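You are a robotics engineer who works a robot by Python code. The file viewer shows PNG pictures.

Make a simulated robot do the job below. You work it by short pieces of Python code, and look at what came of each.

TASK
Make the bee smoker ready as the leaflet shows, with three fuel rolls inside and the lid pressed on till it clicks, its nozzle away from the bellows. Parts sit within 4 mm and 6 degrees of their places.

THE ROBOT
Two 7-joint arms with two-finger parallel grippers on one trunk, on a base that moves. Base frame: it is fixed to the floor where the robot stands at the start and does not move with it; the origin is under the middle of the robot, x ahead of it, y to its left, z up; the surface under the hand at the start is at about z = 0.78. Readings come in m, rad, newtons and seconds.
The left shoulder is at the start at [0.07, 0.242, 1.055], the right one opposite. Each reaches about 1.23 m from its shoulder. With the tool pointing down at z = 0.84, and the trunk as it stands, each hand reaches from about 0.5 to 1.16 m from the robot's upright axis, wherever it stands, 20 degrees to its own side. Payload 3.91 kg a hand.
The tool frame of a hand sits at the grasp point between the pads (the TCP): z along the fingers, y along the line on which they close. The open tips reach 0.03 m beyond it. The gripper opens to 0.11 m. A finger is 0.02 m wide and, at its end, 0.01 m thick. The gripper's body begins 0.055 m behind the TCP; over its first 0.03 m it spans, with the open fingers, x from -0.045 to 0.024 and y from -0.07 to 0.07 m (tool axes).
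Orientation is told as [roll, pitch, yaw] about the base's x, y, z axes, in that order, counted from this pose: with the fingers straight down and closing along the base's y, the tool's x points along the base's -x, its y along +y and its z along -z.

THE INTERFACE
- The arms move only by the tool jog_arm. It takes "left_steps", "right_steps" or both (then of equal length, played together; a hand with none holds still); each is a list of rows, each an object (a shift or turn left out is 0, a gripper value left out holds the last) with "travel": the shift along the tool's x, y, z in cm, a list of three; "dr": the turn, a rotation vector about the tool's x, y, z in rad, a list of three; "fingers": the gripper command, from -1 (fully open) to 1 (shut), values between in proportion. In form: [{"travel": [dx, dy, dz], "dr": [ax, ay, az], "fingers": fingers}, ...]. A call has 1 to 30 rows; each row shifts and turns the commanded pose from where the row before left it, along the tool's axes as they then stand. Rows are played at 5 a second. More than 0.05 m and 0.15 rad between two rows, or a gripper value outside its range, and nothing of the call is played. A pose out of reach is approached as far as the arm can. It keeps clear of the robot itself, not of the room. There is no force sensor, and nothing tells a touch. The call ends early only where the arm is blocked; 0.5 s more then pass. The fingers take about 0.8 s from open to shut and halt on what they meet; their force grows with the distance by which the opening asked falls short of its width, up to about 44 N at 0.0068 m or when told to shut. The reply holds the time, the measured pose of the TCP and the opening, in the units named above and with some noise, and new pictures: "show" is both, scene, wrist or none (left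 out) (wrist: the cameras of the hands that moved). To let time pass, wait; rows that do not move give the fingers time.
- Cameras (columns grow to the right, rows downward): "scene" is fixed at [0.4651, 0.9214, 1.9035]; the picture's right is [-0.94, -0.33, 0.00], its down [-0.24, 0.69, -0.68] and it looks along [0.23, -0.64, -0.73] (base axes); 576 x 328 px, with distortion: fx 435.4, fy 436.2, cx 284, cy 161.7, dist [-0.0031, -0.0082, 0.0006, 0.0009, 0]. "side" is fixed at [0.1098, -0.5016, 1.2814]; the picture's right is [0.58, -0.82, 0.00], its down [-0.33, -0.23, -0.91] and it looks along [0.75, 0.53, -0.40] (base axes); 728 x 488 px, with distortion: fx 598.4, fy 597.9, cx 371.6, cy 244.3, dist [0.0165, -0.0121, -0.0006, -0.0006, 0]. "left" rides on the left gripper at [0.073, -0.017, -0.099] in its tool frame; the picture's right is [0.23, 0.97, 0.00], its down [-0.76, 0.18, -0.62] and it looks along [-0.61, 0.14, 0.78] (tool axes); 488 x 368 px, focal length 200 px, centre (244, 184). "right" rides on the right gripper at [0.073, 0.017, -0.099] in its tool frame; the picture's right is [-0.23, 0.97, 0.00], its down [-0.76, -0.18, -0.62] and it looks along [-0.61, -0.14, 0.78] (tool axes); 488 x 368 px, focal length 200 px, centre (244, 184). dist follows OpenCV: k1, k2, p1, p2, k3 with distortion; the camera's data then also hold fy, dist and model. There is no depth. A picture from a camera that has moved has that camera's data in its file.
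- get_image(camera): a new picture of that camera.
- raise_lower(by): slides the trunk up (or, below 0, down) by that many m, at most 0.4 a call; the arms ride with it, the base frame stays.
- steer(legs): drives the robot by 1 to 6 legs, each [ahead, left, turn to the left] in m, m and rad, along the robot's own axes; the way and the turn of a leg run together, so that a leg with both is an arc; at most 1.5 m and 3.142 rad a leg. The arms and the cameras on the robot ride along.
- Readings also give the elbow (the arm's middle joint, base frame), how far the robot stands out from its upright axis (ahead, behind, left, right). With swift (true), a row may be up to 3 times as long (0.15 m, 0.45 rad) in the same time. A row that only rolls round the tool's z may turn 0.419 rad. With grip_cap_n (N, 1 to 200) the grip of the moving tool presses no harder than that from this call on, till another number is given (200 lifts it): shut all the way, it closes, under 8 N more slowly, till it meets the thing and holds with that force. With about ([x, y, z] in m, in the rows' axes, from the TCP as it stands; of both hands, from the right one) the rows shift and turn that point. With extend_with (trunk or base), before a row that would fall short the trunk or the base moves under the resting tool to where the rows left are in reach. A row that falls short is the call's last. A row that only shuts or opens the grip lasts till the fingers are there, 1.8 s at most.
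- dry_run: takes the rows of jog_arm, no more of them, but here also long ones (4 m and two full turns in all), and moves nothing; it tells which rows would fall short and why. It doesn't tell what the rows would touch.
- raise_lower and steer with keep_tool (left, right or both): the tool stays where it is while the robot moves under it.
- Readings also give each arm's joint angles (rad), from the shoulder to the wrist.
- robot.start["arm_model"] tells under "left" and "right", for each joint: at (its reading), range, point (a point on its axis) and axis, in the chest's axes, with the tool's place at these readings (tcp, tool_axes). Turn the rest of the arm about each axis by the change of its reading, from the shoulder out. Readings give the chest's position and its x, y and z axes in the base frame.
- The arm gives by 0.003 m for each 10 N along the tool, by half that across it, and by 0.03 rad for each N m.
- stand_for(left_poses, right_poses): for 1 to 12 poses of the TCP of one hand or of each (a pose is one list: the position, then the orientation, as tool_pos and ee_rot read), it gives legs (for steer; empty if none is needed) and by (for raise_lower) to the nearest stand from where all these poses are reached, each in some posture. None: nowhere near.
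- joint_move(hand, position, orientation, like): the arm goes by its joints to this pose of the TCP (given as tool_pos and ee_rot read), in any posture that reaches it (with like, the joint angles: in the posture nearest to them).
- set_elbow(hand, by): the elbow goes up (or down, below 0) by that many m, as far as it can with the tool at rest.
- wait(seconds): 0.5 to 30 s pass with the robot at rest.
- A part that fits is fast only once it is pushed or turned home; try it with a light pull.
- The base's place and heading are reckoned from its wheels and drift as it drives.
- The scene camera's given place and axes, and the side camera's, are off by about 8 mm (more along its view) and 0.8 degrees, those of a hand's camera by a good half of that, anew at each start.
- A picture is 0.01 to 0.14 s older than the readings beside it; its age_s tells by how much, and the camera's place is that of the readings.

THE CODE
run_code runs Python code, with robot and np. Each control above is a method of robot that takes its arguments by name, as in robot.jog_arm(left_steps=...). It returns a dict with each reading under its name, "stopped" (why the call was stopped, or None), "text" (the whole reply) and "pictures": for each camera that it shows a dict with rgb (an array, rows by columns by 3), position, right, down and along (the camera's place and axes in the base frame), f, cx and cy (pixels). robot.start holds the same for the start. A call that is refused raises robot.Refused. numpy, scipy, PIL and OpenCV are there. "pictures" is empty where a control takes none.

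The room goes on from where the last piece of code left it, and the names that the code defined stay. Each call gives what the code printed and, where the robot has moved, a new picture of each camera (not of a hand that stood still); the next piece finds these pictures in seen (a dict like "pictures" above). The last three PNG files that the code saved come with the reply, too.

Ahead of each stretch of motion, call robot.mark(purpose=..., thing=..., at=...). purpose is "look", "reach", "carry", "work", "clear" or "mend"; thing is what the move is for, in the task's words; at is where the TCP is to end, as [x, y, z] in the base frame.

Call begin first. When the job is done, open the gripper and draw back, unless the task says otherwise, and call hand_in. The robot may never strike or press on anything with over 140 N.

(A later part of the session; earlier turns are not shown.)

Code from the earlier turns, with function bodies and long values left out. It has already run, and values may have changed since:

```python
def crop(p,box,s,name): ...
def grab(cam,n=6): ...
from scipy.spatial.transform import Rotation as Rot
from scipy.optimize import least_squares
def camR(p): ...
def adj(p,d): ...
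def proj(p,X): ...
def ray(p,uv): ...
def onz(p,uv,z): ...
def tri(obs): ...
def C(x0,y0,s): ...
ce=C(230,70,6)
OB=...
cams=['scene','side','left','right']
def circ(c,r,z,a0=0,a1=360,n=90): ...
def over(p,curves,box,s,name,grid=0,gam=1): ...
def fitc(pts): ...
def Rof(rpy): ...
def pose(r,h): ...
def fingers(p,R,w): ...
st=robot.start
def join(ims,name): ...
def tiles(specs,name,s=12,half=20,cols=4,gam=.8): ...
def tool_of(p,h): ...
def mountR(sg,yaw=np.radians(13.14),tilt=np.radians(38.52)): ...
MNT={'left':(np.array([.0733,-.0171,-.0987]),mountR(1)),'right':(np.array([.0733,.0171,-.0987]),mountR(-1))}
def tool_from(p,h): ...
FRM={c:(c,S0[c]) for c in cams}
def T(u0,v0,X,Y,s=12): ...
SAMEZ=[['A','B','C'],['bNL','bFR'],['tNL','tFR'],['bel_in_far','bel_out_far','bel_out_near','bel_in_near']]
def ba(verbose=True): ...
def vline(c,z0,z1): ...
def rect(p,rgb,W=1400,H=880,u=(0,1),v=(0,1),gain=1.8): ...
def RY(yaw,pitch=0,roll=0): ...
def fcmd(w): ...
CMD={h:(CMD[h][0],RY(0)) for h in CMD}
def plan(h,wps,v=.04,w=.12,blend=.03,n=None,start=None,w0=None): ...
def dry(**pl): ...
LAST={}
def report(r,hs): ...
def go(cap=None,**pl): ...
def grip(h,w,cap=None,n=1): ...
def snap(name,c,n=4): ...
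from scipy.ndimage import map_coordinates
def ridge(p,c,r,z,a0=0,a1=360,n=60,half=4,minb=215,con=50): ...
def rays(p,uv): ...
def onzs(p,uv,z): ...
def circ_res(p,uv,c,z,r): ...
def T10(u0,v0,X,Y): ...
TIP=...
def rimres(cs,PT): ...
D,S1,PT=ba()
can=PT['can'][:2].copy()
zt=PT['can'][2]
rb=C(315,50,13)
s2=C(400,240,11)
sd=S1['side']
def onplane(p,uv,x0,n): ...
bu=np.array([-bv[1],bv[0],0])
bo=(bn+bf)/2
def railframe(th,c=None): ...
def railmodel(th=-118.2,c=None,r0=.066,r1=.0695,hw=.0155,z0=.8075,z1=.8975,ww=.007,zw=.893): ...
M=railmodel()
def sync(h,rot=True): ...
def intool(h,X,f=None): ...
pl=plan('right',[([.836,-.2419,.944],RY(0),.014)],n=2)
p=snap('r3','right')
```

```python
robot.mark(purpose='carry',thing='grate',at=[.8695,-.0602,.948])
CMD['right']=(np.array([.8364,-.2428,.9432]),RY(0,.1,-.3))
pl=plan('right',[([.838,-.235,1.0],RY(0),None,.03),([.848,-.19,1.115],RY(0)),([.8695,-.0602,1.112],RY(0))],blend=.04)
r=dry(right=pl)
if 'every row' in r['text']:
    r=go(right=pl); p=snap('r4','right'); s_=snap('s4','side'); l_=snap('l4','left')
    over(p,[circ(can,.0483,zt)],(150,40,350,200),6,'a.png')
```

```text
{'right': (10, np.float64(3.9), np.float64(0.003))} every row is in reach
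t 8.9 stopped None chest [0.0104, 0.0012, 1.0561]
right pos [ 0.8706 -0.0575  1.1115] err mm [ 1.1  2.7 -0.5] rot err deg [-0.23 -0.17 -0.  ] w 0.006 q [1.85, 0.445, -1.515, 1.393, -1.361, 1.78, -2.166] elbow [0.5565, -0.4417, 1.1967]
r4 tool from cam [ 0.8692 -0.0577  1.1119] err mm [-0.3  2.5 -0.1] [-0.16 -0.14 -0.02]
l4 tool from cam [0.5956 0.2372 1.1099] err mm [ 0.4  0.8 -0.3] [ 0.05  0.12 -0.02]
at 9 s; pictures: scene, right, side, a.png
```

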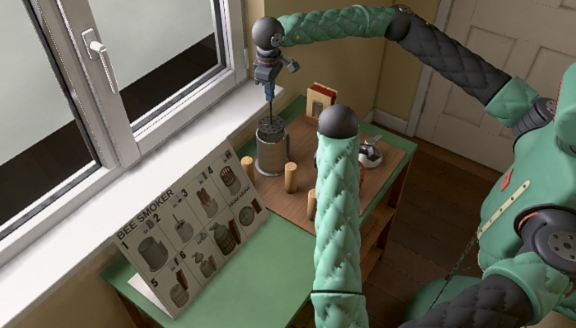

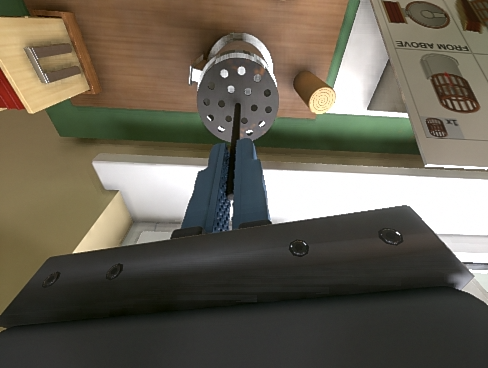

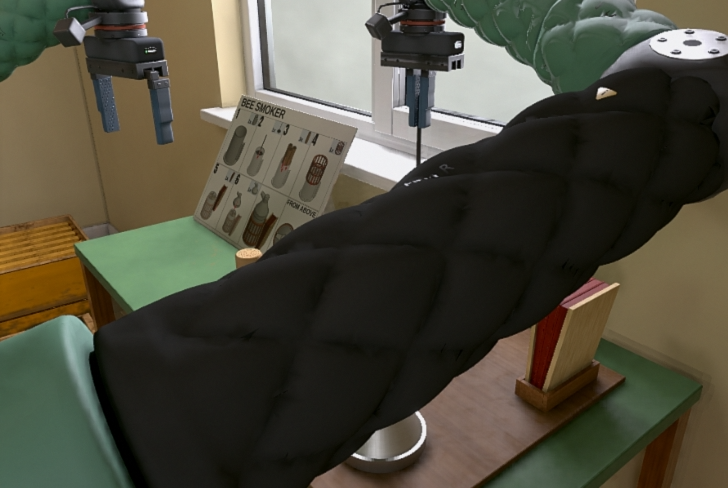

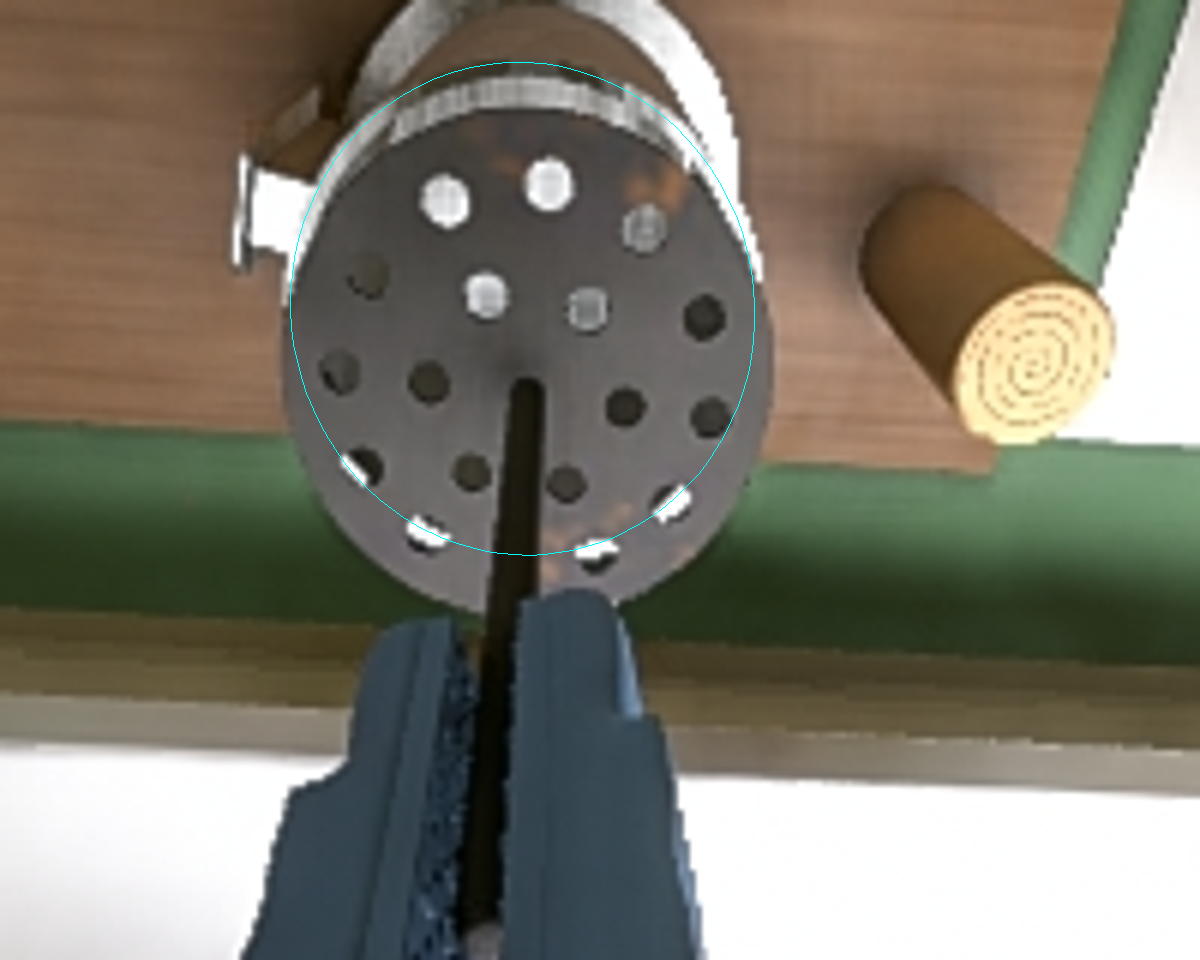

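```python
p=S1['r4']; c6=C(150,40,6)
H=np.array([c6(*q) for q in [(485,297),(588,310),(624,407),(566,484),(470,471),(429,382)]])
for z in [.975,.977,.979]: print(z,fitc(onzs(p,H,z))[:2])
print('r3 holes',fitc(onzs(S1['r3'],np.array([C(150,40,4)(*q) for q in [(324,198),(392,206),(417,271),(378,323),(315,315),(287,255)]]),.808))[:2])
rimpts=np.array([c6(*q) for q in [(288,290),(310,215),(345,150),(395,100),(560,68),(650,110),(720,190),(754,265),(355,467),(428,531),(596,548),(672,501)]])
print(fitc(onzs(p,rimpts,zt)))
print('C',onz(p,c6(1033,363),.907),PT['C'])
crop(S1['l4'],(0,150,100,240),9,'b.png')
crop(S1['r4'],(180,25,300,150),9,'a.png')
```

```text
0.975 (array([ 0.8699, -0.0585]), np.float64(0.01832073012949434))
0.977 (array([ 0.8693, -0.0583]), np.float64(0.018160635052082305))
0.979 (array([ 0.8687, -0.0581]), np.float64(0.018000539974619))
r3 holes (array([ 0.8361, -0.2427]), np.float64(0.018209321836643963))
(array([ 0.8698, -0.06  ]), np.float64(0.04822149324517571), array([ 0.0009, -0.0003, -0.    ,  0.0004,  0.    , -0.0005, -0.0006,  0.0006, -0.0011, -0.0001,  0.0007, -0.0002]))
C [0.9093 0.0536 0.907 ] [0.9089 0.0526 0.9068]
at 9 s; pictures: b.png, a.png
```

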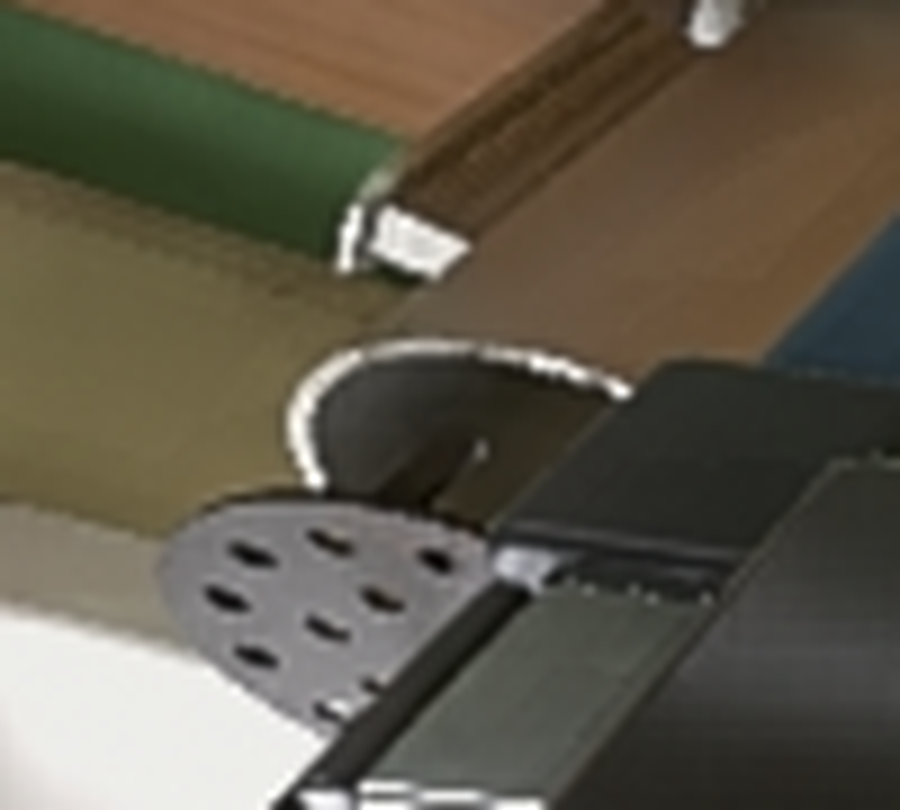

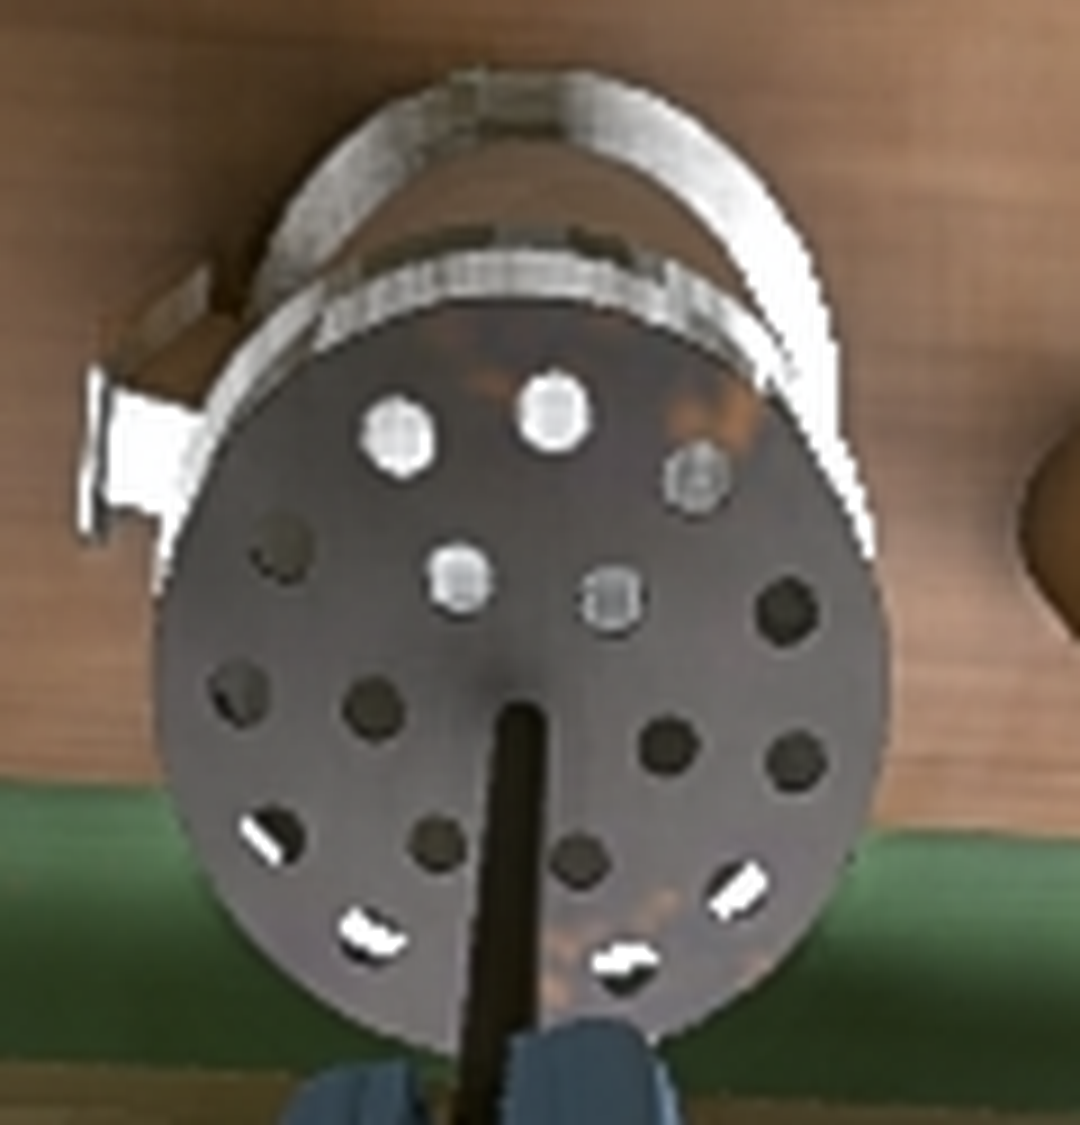

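```python
sync('right',False); tp=CMD['right'][0]; print(tp)
CMD['right']=(np.array([.8692,-.0577,1.1119]),RY(0))
pl=plan('right',[([.8697,-.0595,1.098],None,None,.012),([.8697,-.0595,1.03],None,None,.022)],blend=.006)
r=go(right=pl); p=snap('r5','right')
def rimfit(f,c=None,z=None,**k):
    c=can if c is None else c; z=zt if z is None else z
    uv=ridge(S1[f],c,.0483,z,**k); X=onzs(S1[f],uv,z)[:,:2]
    s=least_squares(lambda q:circ_res(S1[f],uv,q[:2],q[2],.0483),np.r_[c[:2],z],loss='soft_l1',f_scale=.3,x_scale=.001)
    print(f,'rim',s.x,len(uv),'rms px',np.round(np.sqrt(np.mean(s.fun**2)),2)); return s.x
rimfit('r5')
over(p,[circ(can,.0483,zt)],(150,20,350,220),5,'a.png')
```

```text
[ 0.8692 -0.0577  1.1119]
t 10.5 stopped None chest [0.0104, 0.0014, 1.0561]
right pos [ 0.8693 -0.0587  1.0317] err mm [-0.4  0.8  1.7] rot err deg [ 0.17 -0.06  0.06] w 0.006 q [1.775, 0.475, -1.552, 1.459, -1.408, 1.693, -2.145] elbow [0.5583, -0.4568, 1.1581]
r5 tool from cam [ 0.8674 -0.0588  1.0301] err mm [-2.3  0.7  0.1] [ 0.16 -0.14  0.07]
r5 rim [ 0.8686 -0.0597  0.9383] 34 rms px 0.17
at 10 s; pictures: scene, right, side, a.png
```

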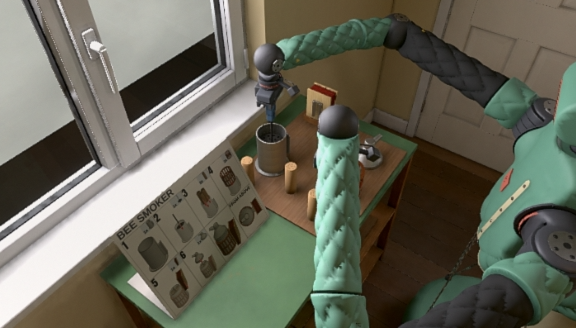

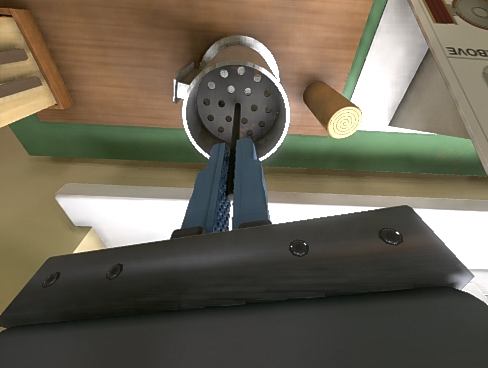

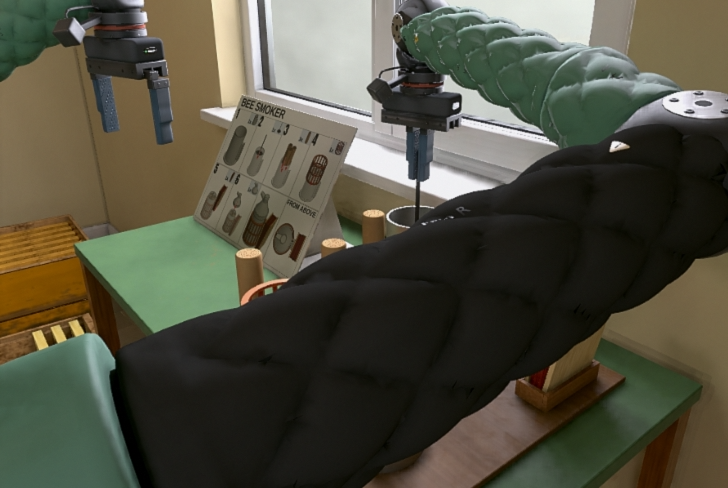

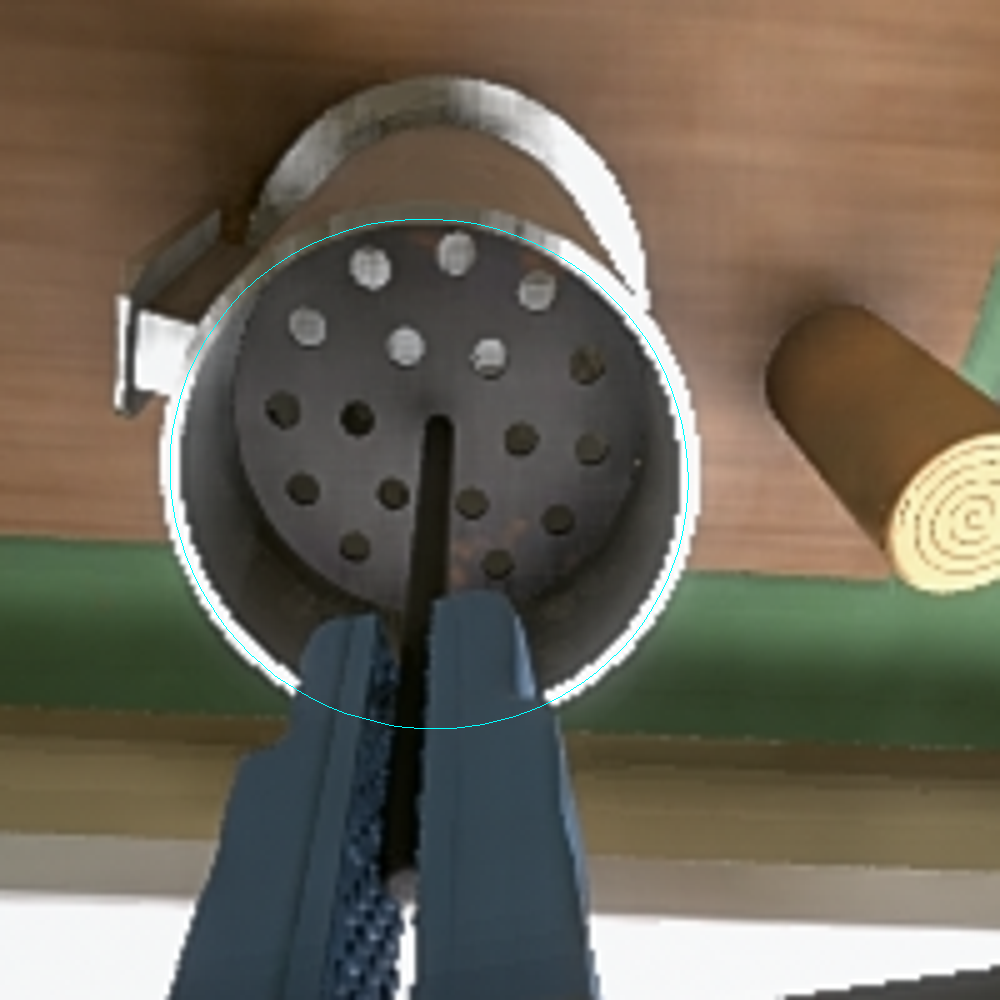

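```python
CMD['right']=(np.array([.8685,-.0592,1.0303]),RY(0))
pl=plan('right',[([.8694,-.0602,.965],None,None,.025),([.8695,-.0602,.9495],None,None,.01)],blend=.01)
r=go(right=pl); p=snap('r6','right'); rimfit('r6')
r=grip('right',.016); p2=snap('r7','right'); rimfit('r7')
join([crop(p,(170,60,310,220),4.5,'a.png'),crop(p2,(170,60,310,220),4.5,'a.png')],'a.png')
```

```text
t 12.8 stopped None chest [0.0103, 0.0013, 1.056]
right pos [ 0.8726 -0.0622  0.9513] err mm [ 3.1 -2.   1.8] rot err deg [0.4  0.29 0.06] w 0.006 q [1.693, 0.489, -1.578, 1.482, -1.466, 1.621, -2.147] elbow [0.5614, -0.4629, 1.1195]
r6 tool from cam [ 0.8731 -0.0632  0.9515] err mm [ 3.6 -3.   2. ] [0.39 0.34 0.02]
r6 rim [ 0.8702 -0.0608  0.9387] 32 rms px 0.16
t 13.5 stopped None chest [0.0103, 0.0012, 1.0561]
right pos [ 0.8721 -0.0621  0.9513] err mm [ 2.6 -1.9  1.8] rot err deg [-0.   -0.11 -0.06] w 0.016 q [1.695, 0.489, -1.581, 1.485, -1.475, 1.621, -2.142] elbow [0.5603, -0.4637, 1.1163]
r7 tool from cam [ 0.8722 -0.0614  0.9524] err mm [ 2.7 -1.2  2.9] [ 0.05 -0.07  0.  ]
r7 rim [ 0.8701 -0.0592  0.9396] 31 rms px 0.12
at 14 s; pictures: scene, right, side, a.png
```

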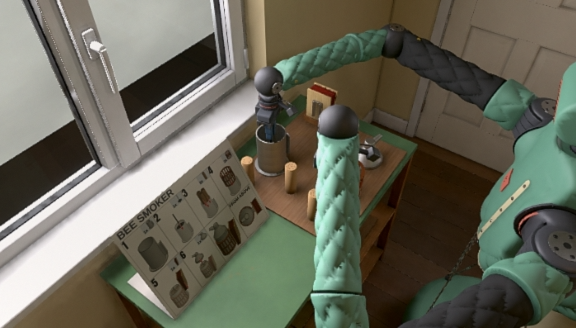

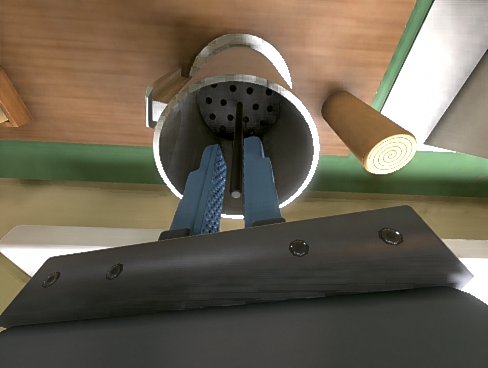

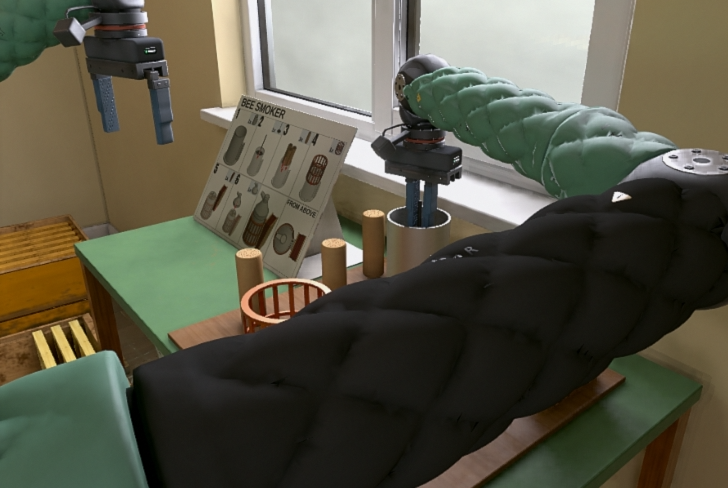

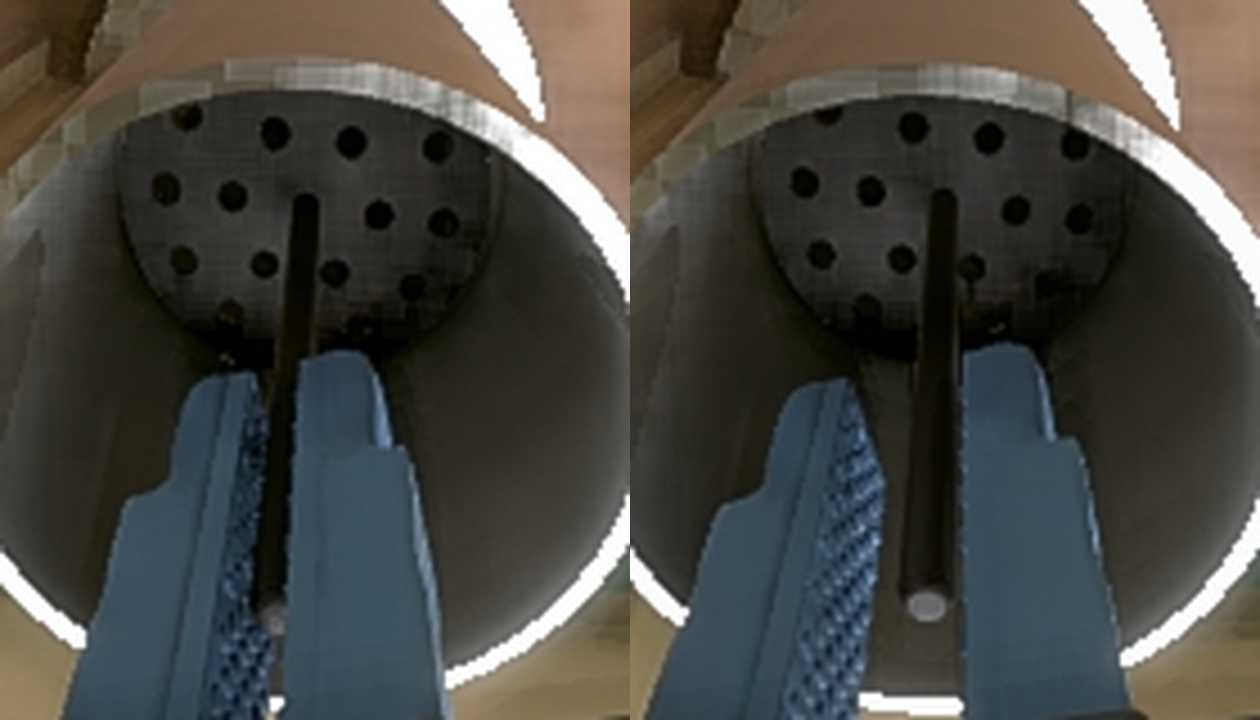

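```python
p=S1['r7']; c7=C(170,60,4.5)
H=np.array([c7(a-630,b) for a,b in [(913,127),(989,137),(1016,210),(971,267),(902,259),(871,191)]])
for z in [.812,.814,.816,.818]: 
    c,rr,_=fitc(onzs(p,H,z)); print(z,c,rr,onz(p,c7(926-630,604),z+.149))
print(LAST['text'])
AM=st['arm_model']
def fk(h,q,chest=np.array([.0095,0,1.054]),CA=None):
    m=AM[h]; CA=np.array(st['chest axes']).T if CA is None else CA
    R=np.eye(3);t=np.zeros(3);pts=[];axs=[]
    for i in range(7):
        a=R@np.array(m['axis'][i]);pt=R@np.array(m['point'][i])+t; pts.append(pt);axs.append(a)
        Q=Rot.from_rotvec(a/np.linalg.norm(a)*(q[i]-m['at'][i])).as_matrix(); R=Q@R; t=Q@(t-pt)+pt
    tcp=R@np.array(m['tcp'])+t; TR_=R@np.array(m['tool_axes']).T
    return chest+CA@tcp,CA@TR_,chest+np.array(pts)@CA.T
print(fk('right',LAST['right_joint angles'])); print(fk('left',LAST['left_joint angles']))
```

```text
0.812 [ 0.8728 -0.0597] 0.018385822976905115 [ 0.8757 -0.0606  0.961 ]
0.814 [ 0.8722 -0.0595] 0.01822765228286366 [ 0.874  -0.0601  0.963 ]
0.816 [ 0.8717 -0.0593] 0.018069481588808924 [ 0.8723 -0.0596  0.965 ]
0.818 [ 0.8711 -0.0592] 0.017911310894766063 [ 0.8706 -0.0592  0.967 ]
time_s: 13.5
left_tool_pos: [0.5961, 0.2378, 1.1077]
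left_ee_rot: [-0.001, 0.001, 0.0]
left_gripper_width: 0.1102
left_joint angles: [1.592, 0.922, -1.052, 2.129, -1.264, 2.009, -1.862]
left_elbow: [0.4204, 0.6526, 1.0831]
right_tool_pos: [0.8721, -0.0621, 0.9513]
right_ee_rot: [0.0, -0.002, -0.001]
right_gripper_width: 0.016
right_joint angles: [1.695, 0.489, -1.581, 1.485, -1.475, 1.621, -2.142]
right_elbow: [0.5603, -0.4637, 1.1163]
right joints allow a turn about the tool's z of: [5.236, -0.698]
trunk travel left (down, up): [-0.5, 0.44]
robot x, y, heading: [-0.0039, 0.0008, -0.002]
stands out: [0.931, 0.27, 0.747, 0.544]
chest position: [0.0103, 0.0012, 1.0561]
chest axes: [[0.9999, -0.0001, -0.0102], [0.0, 1.0, -0.0015], [0.0102, 0.0015, 0.9999]]
(array([ 0.8648, -0.0643,  0.9583]), array([[-1.    ,  0.0016,  0.0119],
       [ 0.0017,  1.    ,  0.001 ],
       [-0.0119,  0.001 , -1.    ]]), array([[ 0.0706, -0.1553,  1.0547],
       [ 0.0706, -0.2419,  1.0548],
       [ 0.2127, -0.3181,  1.0725],
       [ 0.5617, -0.4631,  1.1158],
       [ 0.679 , -0.3493,  1.1288],
       [ 0.8625, -0.0644,  1.1483],
       [ 0.8632, -0.0643,  1.0932]]))
(array([0.5853, 0.2365, 1.1137]), array([[-1.    , -0.0019,  0.0087],
       [-0.0018,  1.    ,  0.0006],
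       [-0.0087,  0.0005, -1.    ]]), array([[0.0706, 0.1564, 1.0548],
       [0.0706, 0.2431, 1.0547],
       [0.1686, 0.3723, 1.0568],
       [0.4226, 0.6545, 1.0806],
       [0.4962, 0.5307, 1.1591],
       [0.5837, 0.2364, 1.3038],
       [0.5842, 0.2364, 1.2488]]))
at 14 s; pictures: none, as the robot has not moved
```

```python
def meas(h):
    p=robot.get_image(camera=h)['pictures'][h]; a,Ra=tool_from(p,h); b,Rb=pose(LAST,h)
    return (a+b)/2,Rot.from_matrix([Ra,Rb]).mean().as_matrix()
def sync(h,rot=True):
    tp,tR=meas(h); CMD[h]=(tp,tR if rot else CMD[h][1]); return CMD[h]
def pad(pl,n,front=0):
    z=lambda:dict(travel=[0,0,0],dr=[0,0,0]); q=dict(pl); q['rows']=[z() for i in range(front)]+pl['rows']+[z() for i in range(n-front-len(pl['rows']))]; return q
def xhat(yaw): return RY(yaw)[:,0]
sync('right');sync('left'); print(CMD)
bel_c=bo-.0255*bu; byaw=-106.0
pr=plan('right',[([.872,-.0615,1.02],RY(0),.03,.03),([.83,-.2,1.04],RY(-50),.08),([bel_c[0],bel_c[1],1.005],RY(byaw),.11)],w=.135,blend=.02)
gA=np.r_[PT['A'][:2],.921]+.005*xhat(22)
n=len(pr['rows']);pl=plan('left',[(gA+[-.008,.015,.09],RY(18),.07),(gA+[0,0,.04],RY(22),.062)],n=n-4)
pl=pad(pl,n,4)
r=dry(left=pl,right=pr)
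if 'every row' in r['text']:
    robot.mark(purpose='reach',thing='fuel roll',at=gA.tolist())
    r=go(left=pl,right=pr); p=snap('l8','left'); snap('r8','right'); snap('s8','side')
    over(p,[circ(PT['A'],.019,.907),circ(PT['B'],.019,.907),circ(can,.0483,zt)]+fingers(*tool_from(FRM['l8'][1],'left'),.063),(0,0,400,260),3.4,'a.png')
```

```text
{'left': (array([0.5959, 0.2382, 1.1084]), array([[-1.    ,  0.0002, -0.0016],
       [ 0.0002,  1.    , -0.0007],
       [ 0.0016, -0.0007, -1.    ]])), 'right': (array([ 0.8722, -0.0618,  0.9518]), array([[-1.    ,  0.0005,  0.0016],
       [ 0.0005,  1.    ,  0.0005],
       [-0.0016,  0.0005, -1.    ]]))}
{'left': (18, np.float64(1.7), np.float64(0.033)), 'right': (18, np.float64(2.7), np.float64(0.131))} every row is in reach
t 18.3 stopped None chest [0.01, -0.0011, 1.0576]
left pos [0.6604 0.1068 0.9617] err mm [ 0.4 -2.5  0.7] rot err deg [ 0.14  0.12 -0.23] w 0.062 q [1.641, 0.738, -1.45, 2.054, -1.454, 1.693, -1.435] elbow [0.4924, 0.5777, 1.0929]
right pos [ 0.7743 -0.3429  1.0031] err mm [-1.7 -0.1 -1.9] rot err deg [0.2  0.06 0.23] w 0.109 q [1.843, 0.981, -1.667, 1.773, -1.4, 1.663, -0.501] elbow [0.3903, -0.6728, 1.1465]
l8 tool from cam [0.659  0.1068 0.9633] err mm [-1.  -2.5  2.3] [ 0.03  0.05 -0.13]
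r8 tool from cam [ 0.7743 -0.3429  1.0018] err mm [-1.6 -0.1 -3.2] [0.14 0.2  0.2 ]
at 18 s; pictures: scene, right, left, side, a.png
```

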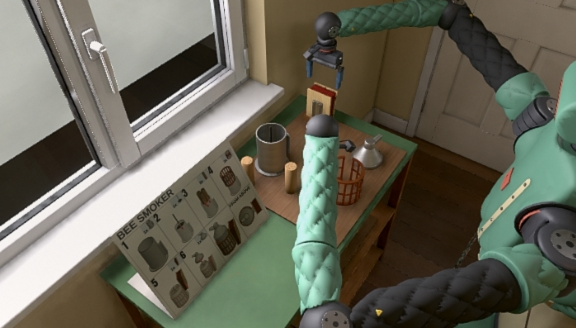

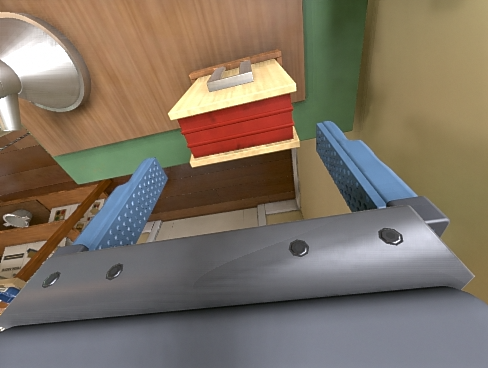

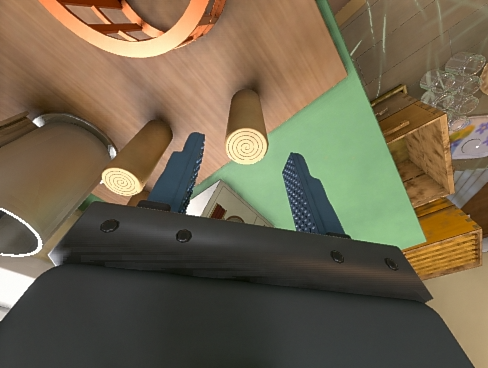

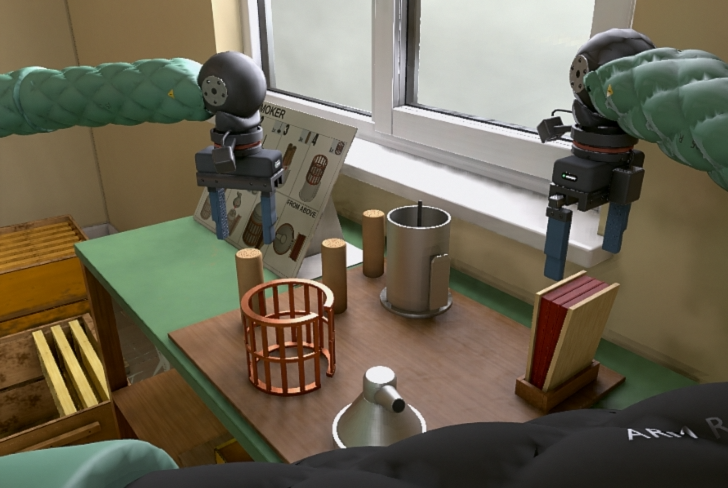

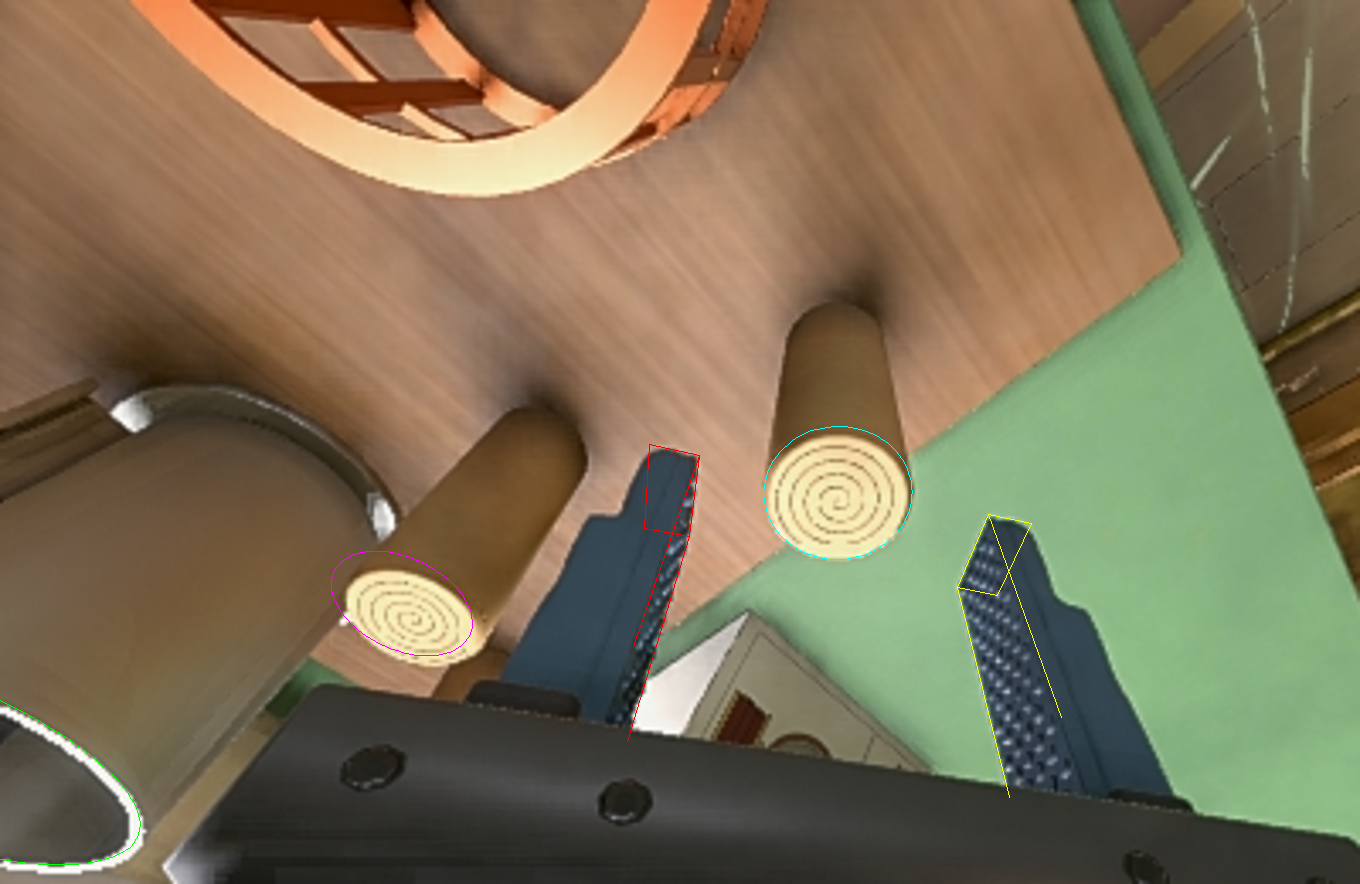

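```python
def edgepts(p,c,r,z,half=4,n=48,a0=0,a1=360,chan=None,sign=-1,mins=12):
    g=p['rgb'].astype(float).mean(2) if chan is None else chan(p['rgb'].astype(float))
    uv=proj(p,circ(c,r,z,a0,a1,n)); t=proj(p,circ(c,r,z,a0+.5,a1+.5,n))-uv; t/=np.linalg.norm(t,axis=1)[:,None]; nr=np.c_[t[:,1],-t[:,0]]
    o=proj(p,circ(c,r*1.02,z,a0,a1,n))-uv; nr*=np.sign((nr*o).sum(1))[:,None]; s=np.arange(-half,half+.01,.2); out=[]
    for q,m in zip(uv,nr):
        if not(half<q[0]<g.shape[1]-half and half<q[1]<g.shape[0]-half): continue
        f=lambda s:map_coordinates(g,[q[1]+s*m[1]-.5,q[0]+s*m[0]-.5],order=1)
        d=sign*(f(s+.7)-f(s-.7)); i=np.argmax(d)
        if d[i]<mins or i in(0,len(s)-1): continue
        w=np.clip(d-.6*d[i],0,None)*(np.abs(s-s[i])<1.3); out.append(q+m*(w*s).sum()/w.sum())
    return np.array(out)
def topfit(f,c,z=.907,r=.018,free_z=False,**k):
    p=S1[f]; c=np.array(c[:2],float)
    for it,hf in enumerate([5,2.5,1.6]):
        uv=edgepts(p,c,r,z,half=hf,**k)
        s=least_squares(lambda q:circ_res(p,uv,q[:2],z,q[2]),np.r_[c,r],loss='cauchy',f_scale=.3,x_scale=.001); c=s.x[:2]; r=s.x[2]
    return c,r,len(uv),np.median(np.abs(s.fun))
for k,fs in dict(A=['side','s8','left','l8'],B=['side','s8','scene','right','l8'],C=['side','s8','scene','right','r4','r5','r7']).items():
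    for f in fs:
        c,rr,n_,e=topfit(f,PT[k],mins=20); print(k,f,c,round(rr,4),n_,round(e,2))
for f in ['side','s8','l8']: rimfit(f,minb=180)
tiles([(S1['side'],(334,243)),(S1['s8'],(334,243)),(S1['side'],(418,215)),(S1['s8'],(418,215))],'a.png',s=8,half=36,cols=2)
```

```text
A side [0.6641 0.1104] 0.0182 47 0.09
A s8 [0.6642 0.1104] 0.0182 47 0.11
A left [0.6652 0.1124] 0.0182 38 0.08
A l8 [0.6658 0.1118] 0.0179 48 0.12
B side [0.7668 0.0297] 0.0181 45 0.08
B s8 [0.7668 0.0296] 0.0181 45 0.1
B scene [0.7676 0.0323] 0.0186 45 0.06
B right [0.7685 0.0295] 0.0184 35 0.1
B l8 [0.7693 0.0317] 0.0181 45 0.08
C side [0.9079 0.0523] 0.0182 48 0.07
C s8 [0.9078 0.0523] 0.0183 48 0.08
C scene [0.9088 0.0553] 0.0182 46 0.1
C right [0.9092 0.0522] 0.0187 45 0.09
C r4 [0.9104 0.0535] 0.0181 38 0.14
C r5 [0.9084 0.0535] 0.018 43 0.09
C r7 [0.9094 0.0557] 0.0181 45 0.1
side rim [ 0.8685 -0.0607  0.9386] 44 rms px 0.08
s8 rim [ 0.8691 -0.0616  0.9388] 45 rms px 0.08
l8 rim [ 0.8723 -0.0607  0.9385] 22 rms px 0.17
at 18 s; pictures: a.png
```

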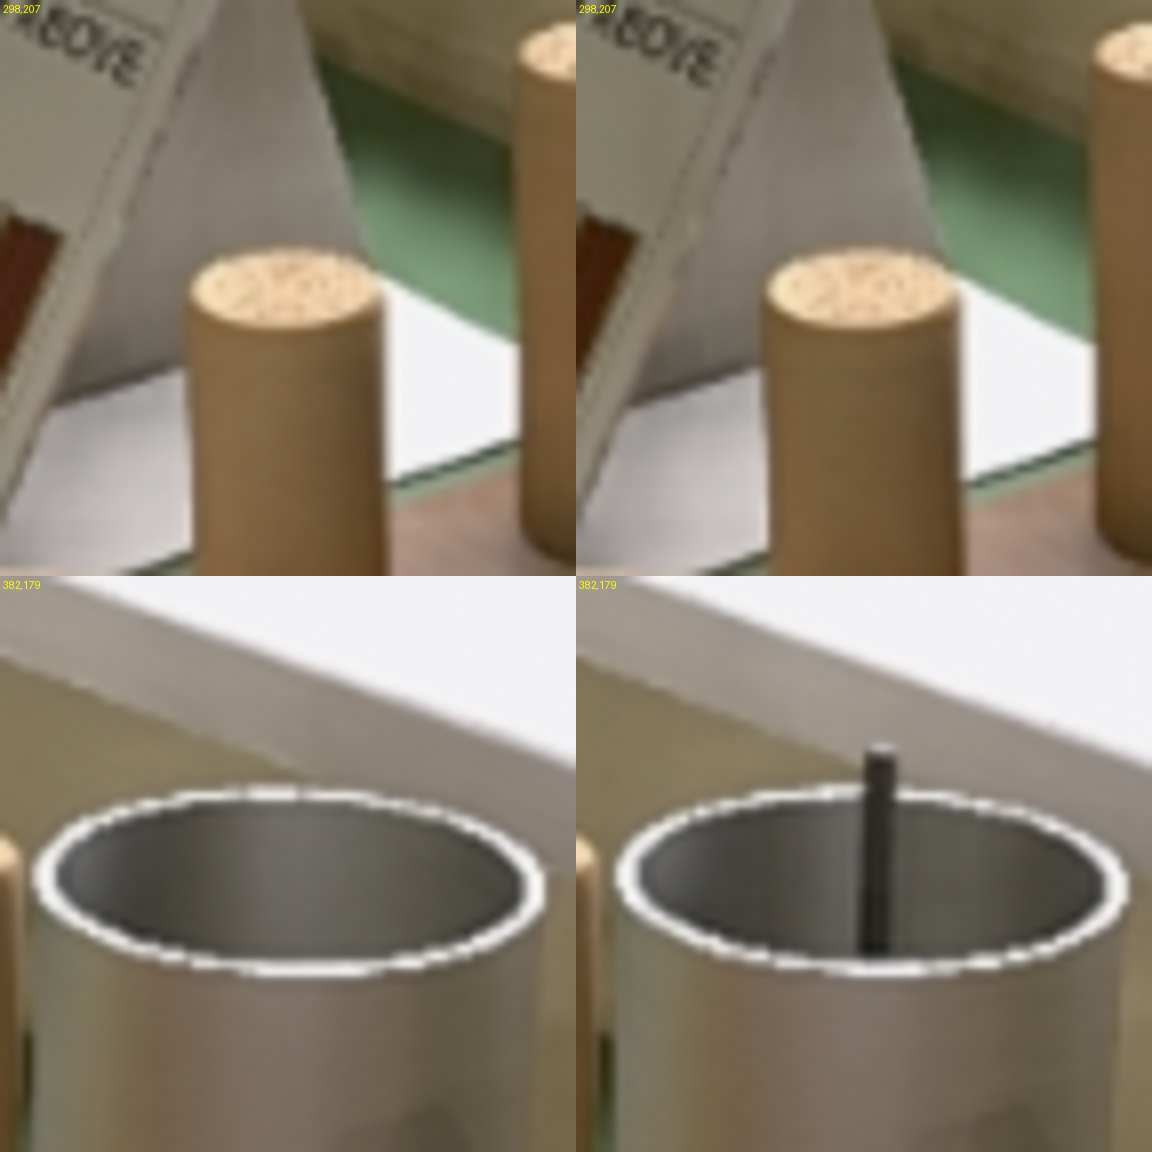

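```python
for k,fs in dict(A=['side','left','l8'],B=['side','scene','right','l8'],C=['side','scene','right','r4','r5','r7']).items():
    OB[k]={f:tuple(proj(S1[f],np.r_[topfit(f,PT[k],mins=20)[0],.907])[0]) for f in fs}
for f in ['r2','r3','l4','r6','s1','s4']: FRM.pop(f,None)
RIMS={'can':{f:ridge(S1[f],can,.0483,zt,minb=(140 if f=='scene' else 180),con=(20 if f=='scene' else 50)) for f in ['side','scene','left','right','r1','r5']},
      'can2':{f:ridge(S1[f],can,.0483,zt,minb=180) for f in ['s8','l8','r7']}}
print({k:{f:len(u) for f,u in v.items()} for k,v in RIMS.items()})
OB.pop('can',None)
CIRC0={'can':np.r_[can,zt],'can2':np.r_[can,zt]}
SAMEZ[:]=[['A','B','C'],['bNL','bFR'],['tNL','tFR'],['bel_in_far','bel_out_far','bel_out_near','bel_in_near'],['can','can2']]
tiles([(S1['r8'],(168,117)),(S1['r8'],(296,89)),(S1['r8'],(190,165)),(S1['r8'],(299,144)),(S1['l8'],(347,75)),(S1['l8'],(424,243)),(S1['r8'],(75,182)),(S1['l8'],(290,160))],'a.png',s=12,half=12,cols=4)
```

```text
{'can': {'side': 44, 'scene': 9, 'left': 28, 'right': 31, 'r1': 37, 'r5': 34}, 'can2': {'s8': 45, 'l8': 22, 'r7': 32}}
at 18 s; pictures: a.png
```

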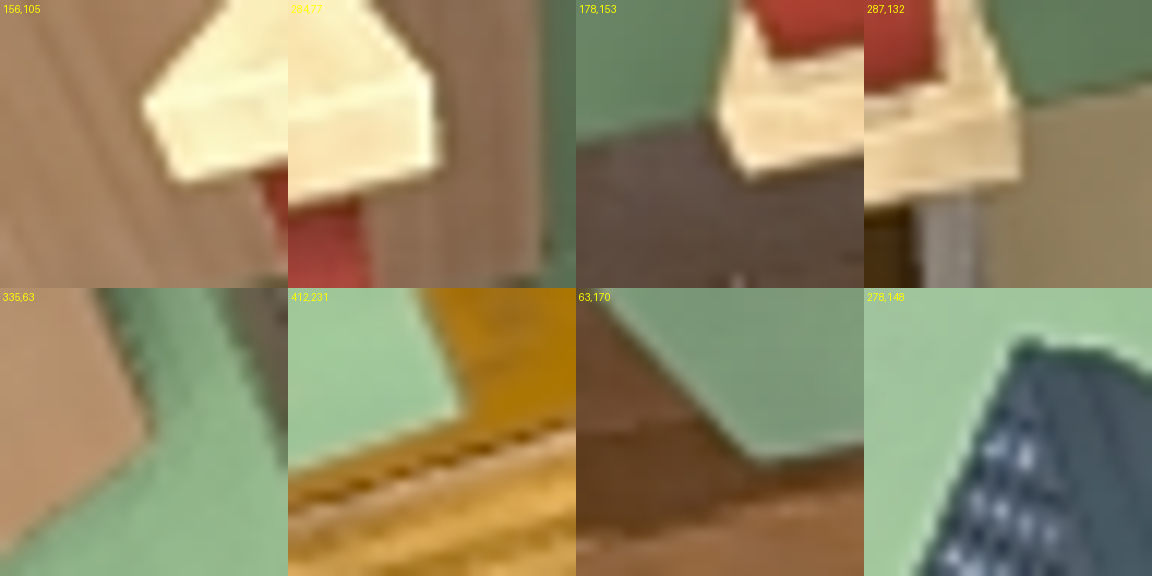

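```python
OB['bel_in_near']['r8']=T(156,105,141,103);OB['bel_in_far']['r8']=T(284,77,433-288,75);OB['bel_out_near']['r8']=T(178,153,748-576,181);OB['bel_out_far']['r8']=T(287,132,1020-864,178)
OB['bNL']['l8']=T(335,63,156,437-288);OB['tNL']['l8']=T(412,231,468-288,413-288)
OB['tNR']={'r8':T(63,170,757-576,464-288),'scene':ce(1126,447)}; SAMEZ[2].append('tNR')
def ba(verbose=True):
    ks=list(OB); X0=[tri([(FRM[c][1],uv) for c,uv in OB[k].items()]) for k in ks]+list(CIRC0.values()); kk=ks+list(CIRC0)
    used=set(f for o in OB.values() for f in o)|set(f for o in RIMS.values() for f in o)|set(t[0] for t in TIP)
    hf=[f for f in FRM if FRM[f][0] in MNT and f in used]; nh=len(hf)
    def unpack(v,allf=False):
        D={c:v[6*i:6*i+6] for i,c in enumerate(cams)}; g=v[24:28]
        E={f:v[28+6*i:34+6*i] for i,f in enumerate(hf)}
        base={f:(adj(p,E[f]) if f in E else p) for f,(c,p) in FRM.items() if allf or f in used}
        cs={f:adj(base[f],D[FRM[f][0]]) for f in base}
        return D,g,E,base,cs,dict(zip(kk,v[28+6*nh:].reshape(-1,3)))
    def res(v,pr=False):
        D,g,E,base,cs,PT=unpack(v); r=[]
        for i,c in enumerate(cams): r+=list(D[c]/((1 if i<2 else .55)*np.array([.005,.005,.009,.008,.008,.008])))
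        r+=list(g/[.0005,.0004,.001,.001])
        for f in hf: r+=list(E[f]/np.array([.0008]*3+[.001]*3))
        for f,hfm,sy,sx,o,w,uv,sg in TIP:
            tp,tR=tool_from(base[hfm],FRM[hfm][0]); X=tp+tR@np.array([sx*(.01+g[0]),sy*(w/2+g[1]+o*.0095),.03+g[2]])
            r+=list((proj(cs[f],X)[0]-uv)/sg)
        for k in ks:
            for c,uv in OB[k].items(): r+=list((proj(cs[c],PT[k])[0]-uv)/(.2 if k in 'ABC' else .35))
            if pr: print(k,PT[k],[(c,np.round(proj(cs[c],PT[k])[0]-uv,1).tolist()) for c,uv in OB[k].items()])
        for k,o in RIMS.items():
            for f,uv in o.items():
                e=circ_res(cs[f],uv,PT[k],PT[k][2],.0483+g[3]); r+=list(e/(.2*np.sqrt(max(1,len(uv)/6))))
                if pr: print(k,PT[k],f,np.round(np.sqrt((e**2).mean()),2))
        for gp in SAMEZ:
            z=np.array([PT[k][2] for k in gp]); r+=list((z-z.mean())/.0002)
        return np.array(r)
    s=least_squares(res,np.r_[np.zeros(28+6*nh),np.ravel(X0)],loss='soft_l1',f_scale=1.5,x_scale=.001,max_nfev=25)
    D,g,E,base,cs,PT=unpack(s.x,True)
    if verbose: res(s.x,True); print(D,g,{f:np.round(1000*e,1).tolist() for f,e in E.items()})
    return D,cs,PT
D,S1,PT=ba()
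```

```text
A [0.6641 0.1117 0.9063] [('side', [-0.1, 0.3]), ('left', [0.1, -0.0]), ('l8', [-0.1, 0.0])]
B [0.7673 0.0317 0.9062] [('side', [0.1, -0.0]), ('scene', [-0.0, -0.1]), ('right', [0.1, -0.0]), ('l8', [0.0, -0.0])]
C [0.9079 0.0537 0.9061] [('side', [0.2, -0.0]), ('scene', [0.1, -0.0]), ('right', [0.2, -0.0]), ('r4', [0.0, -0.1]), ('r5', [0.2, 0.1]), ('r7', [-0.1, -0.0])]
rodtop [ 0.8335 -0.2403  0.957 ] [('side', [0.0, -0.2]), ('scene', [-0.1, 0.8]), ('right', [-0.1, -0.1]), ('r1', [-0.0, -0.0])]
bFR [ 0.8405 -0.4023  0.7926] [('side', [-0.2, 0.1]), ('right', [-0.7, -1.2])]
bNL [0.5633 0.1934 0.7924] [('side', [0.1, -1.5]), ('left', [-1.1, 0.1]), ('l8', [0.5, -0.1])]
bel_in_far [ 0.8276 -0.3297  0.9371] [('side', [-0.8, -0.2]), ('scene', [0.1, -0.1]), ('right', [-0.2, -0.1]), ('r1', [-0.0, 0.1]), ('r8', [0.1, 0.1])]
bel_out_far [ 0.8134 -0.3794  0.9373] [('side', [0.5, 0.0]), ('scene', [-0.1, -0.3]), ('right', [0.1, -0.2]), ('r1', [0.2, -0.3]), ('r8', [-0.0, -0.0])]
bel_out_near [ 0.7174 -0.3518  0.9373] [('side', [0.6, 0.2]), ('scene', [0.1, -0.2]), ('right', [0.1, -0.4]), ('r8', [-0.1, -0.6])]
bel_in_near [ 0.7317 -0.3022  0.9371] [('side', [-1.2, -0.3]), ('right', [0.1, 0.1]), ('r1', [-0.1, 0.1]), ('r8', [0.1, 0.2])]
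cage_end_far [ 0.6181 -0.0792  0.8988] [('side', [-0.8, 0.1]), ('right', [-0.0, 0.7]), ('left', [-0.1, -0.2])]
lidtop [ 0.5616 -0.195   0.8771] [('side', [-0.1, 0.1]), ('scene', [-0.4, -0.2])]
tNL [0.6794 0.6467 0.7786] [('side', [-0.3, 0.7]), ('left', [-0.3, 0.1]), ('l8', [-0.0, -0.0])]
tFR [ 0.9002 -0.4888  0.7793] [('side', [-0.2, -0.2]), ('right', [0.1, 0.1]), ('scene', [0.4, -0.3]), ('r1', [-0.2, 0.2])]
tNR [ 0.3902 -0.3428  0.7774] [('r8', [-0.7, 0.0]), ('scene', [1.4, 0.6])]
can [ 0.8673 -0.0594  0.9381] side 0.1
can [ 0.8673 -0.0594  0.9381] scene 0.08
can [ 0.8673 -0.0594  0.9381] left 0.16
can [ 0.8673 -0.0594  0.9381] right 0.15
can [ 0.8673 -0.0594  0.9381] r1 0.15
can [ 0.8673 -0.0594  0.9381] r5 0.18
can2 [ 0.8688 -0.0598  0.938 ] s8 0.1
can2 [ 0.8688 -0.0598  0.938 ] l8 0.23
can2 [ 0.8688 -0.0598  0.938 ] r7 0.12
{'scene': array([-0.0045, -0.005 , -0.0029,  0.009 , -0.0036,  0.0019]), 'side': array([-0.0018,  0.0032, -0.0036, -0.0006,  0.003 ,  0.0029]), 'left': array([-0.0013, -0.0002, -0.0025, -0.0027, -0.0038,  0.0034]), 'right': array([ 0.0059, -0.0005,  0.0082,  0.0028,  0.0034, -0.0035])} [-0.0002  0.0009  0.0007 -0.0002] {'left': [-0.4, 0.1, 0.1, -0.4, -1.6, -0.5], 'right': [1.6, -1.1, -1.5, 0.8, 1.5, 0.6], 'r1': [0.8, -2.3, -1.5, 0.2, 0.7, -0.4], 'r4': [0.2, -1.8, -0.5, 0.6, 0.2, -0.2], 'r5': [0.0, -0.6, 0.0, 0.2, 0.3, 0.2], 'r7': [-0.9, -1.3, 1.0, 0.0, -0.6, -0.2], 'l8': [0.8, -0.9, -0.7, 0.1, 0.5, 0.6], 'r8': [-2.7, 1.1, -0.3, -0.4, -1.9, -0.2]}
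at 18 s; pictures: none, as the robot has not moved
```

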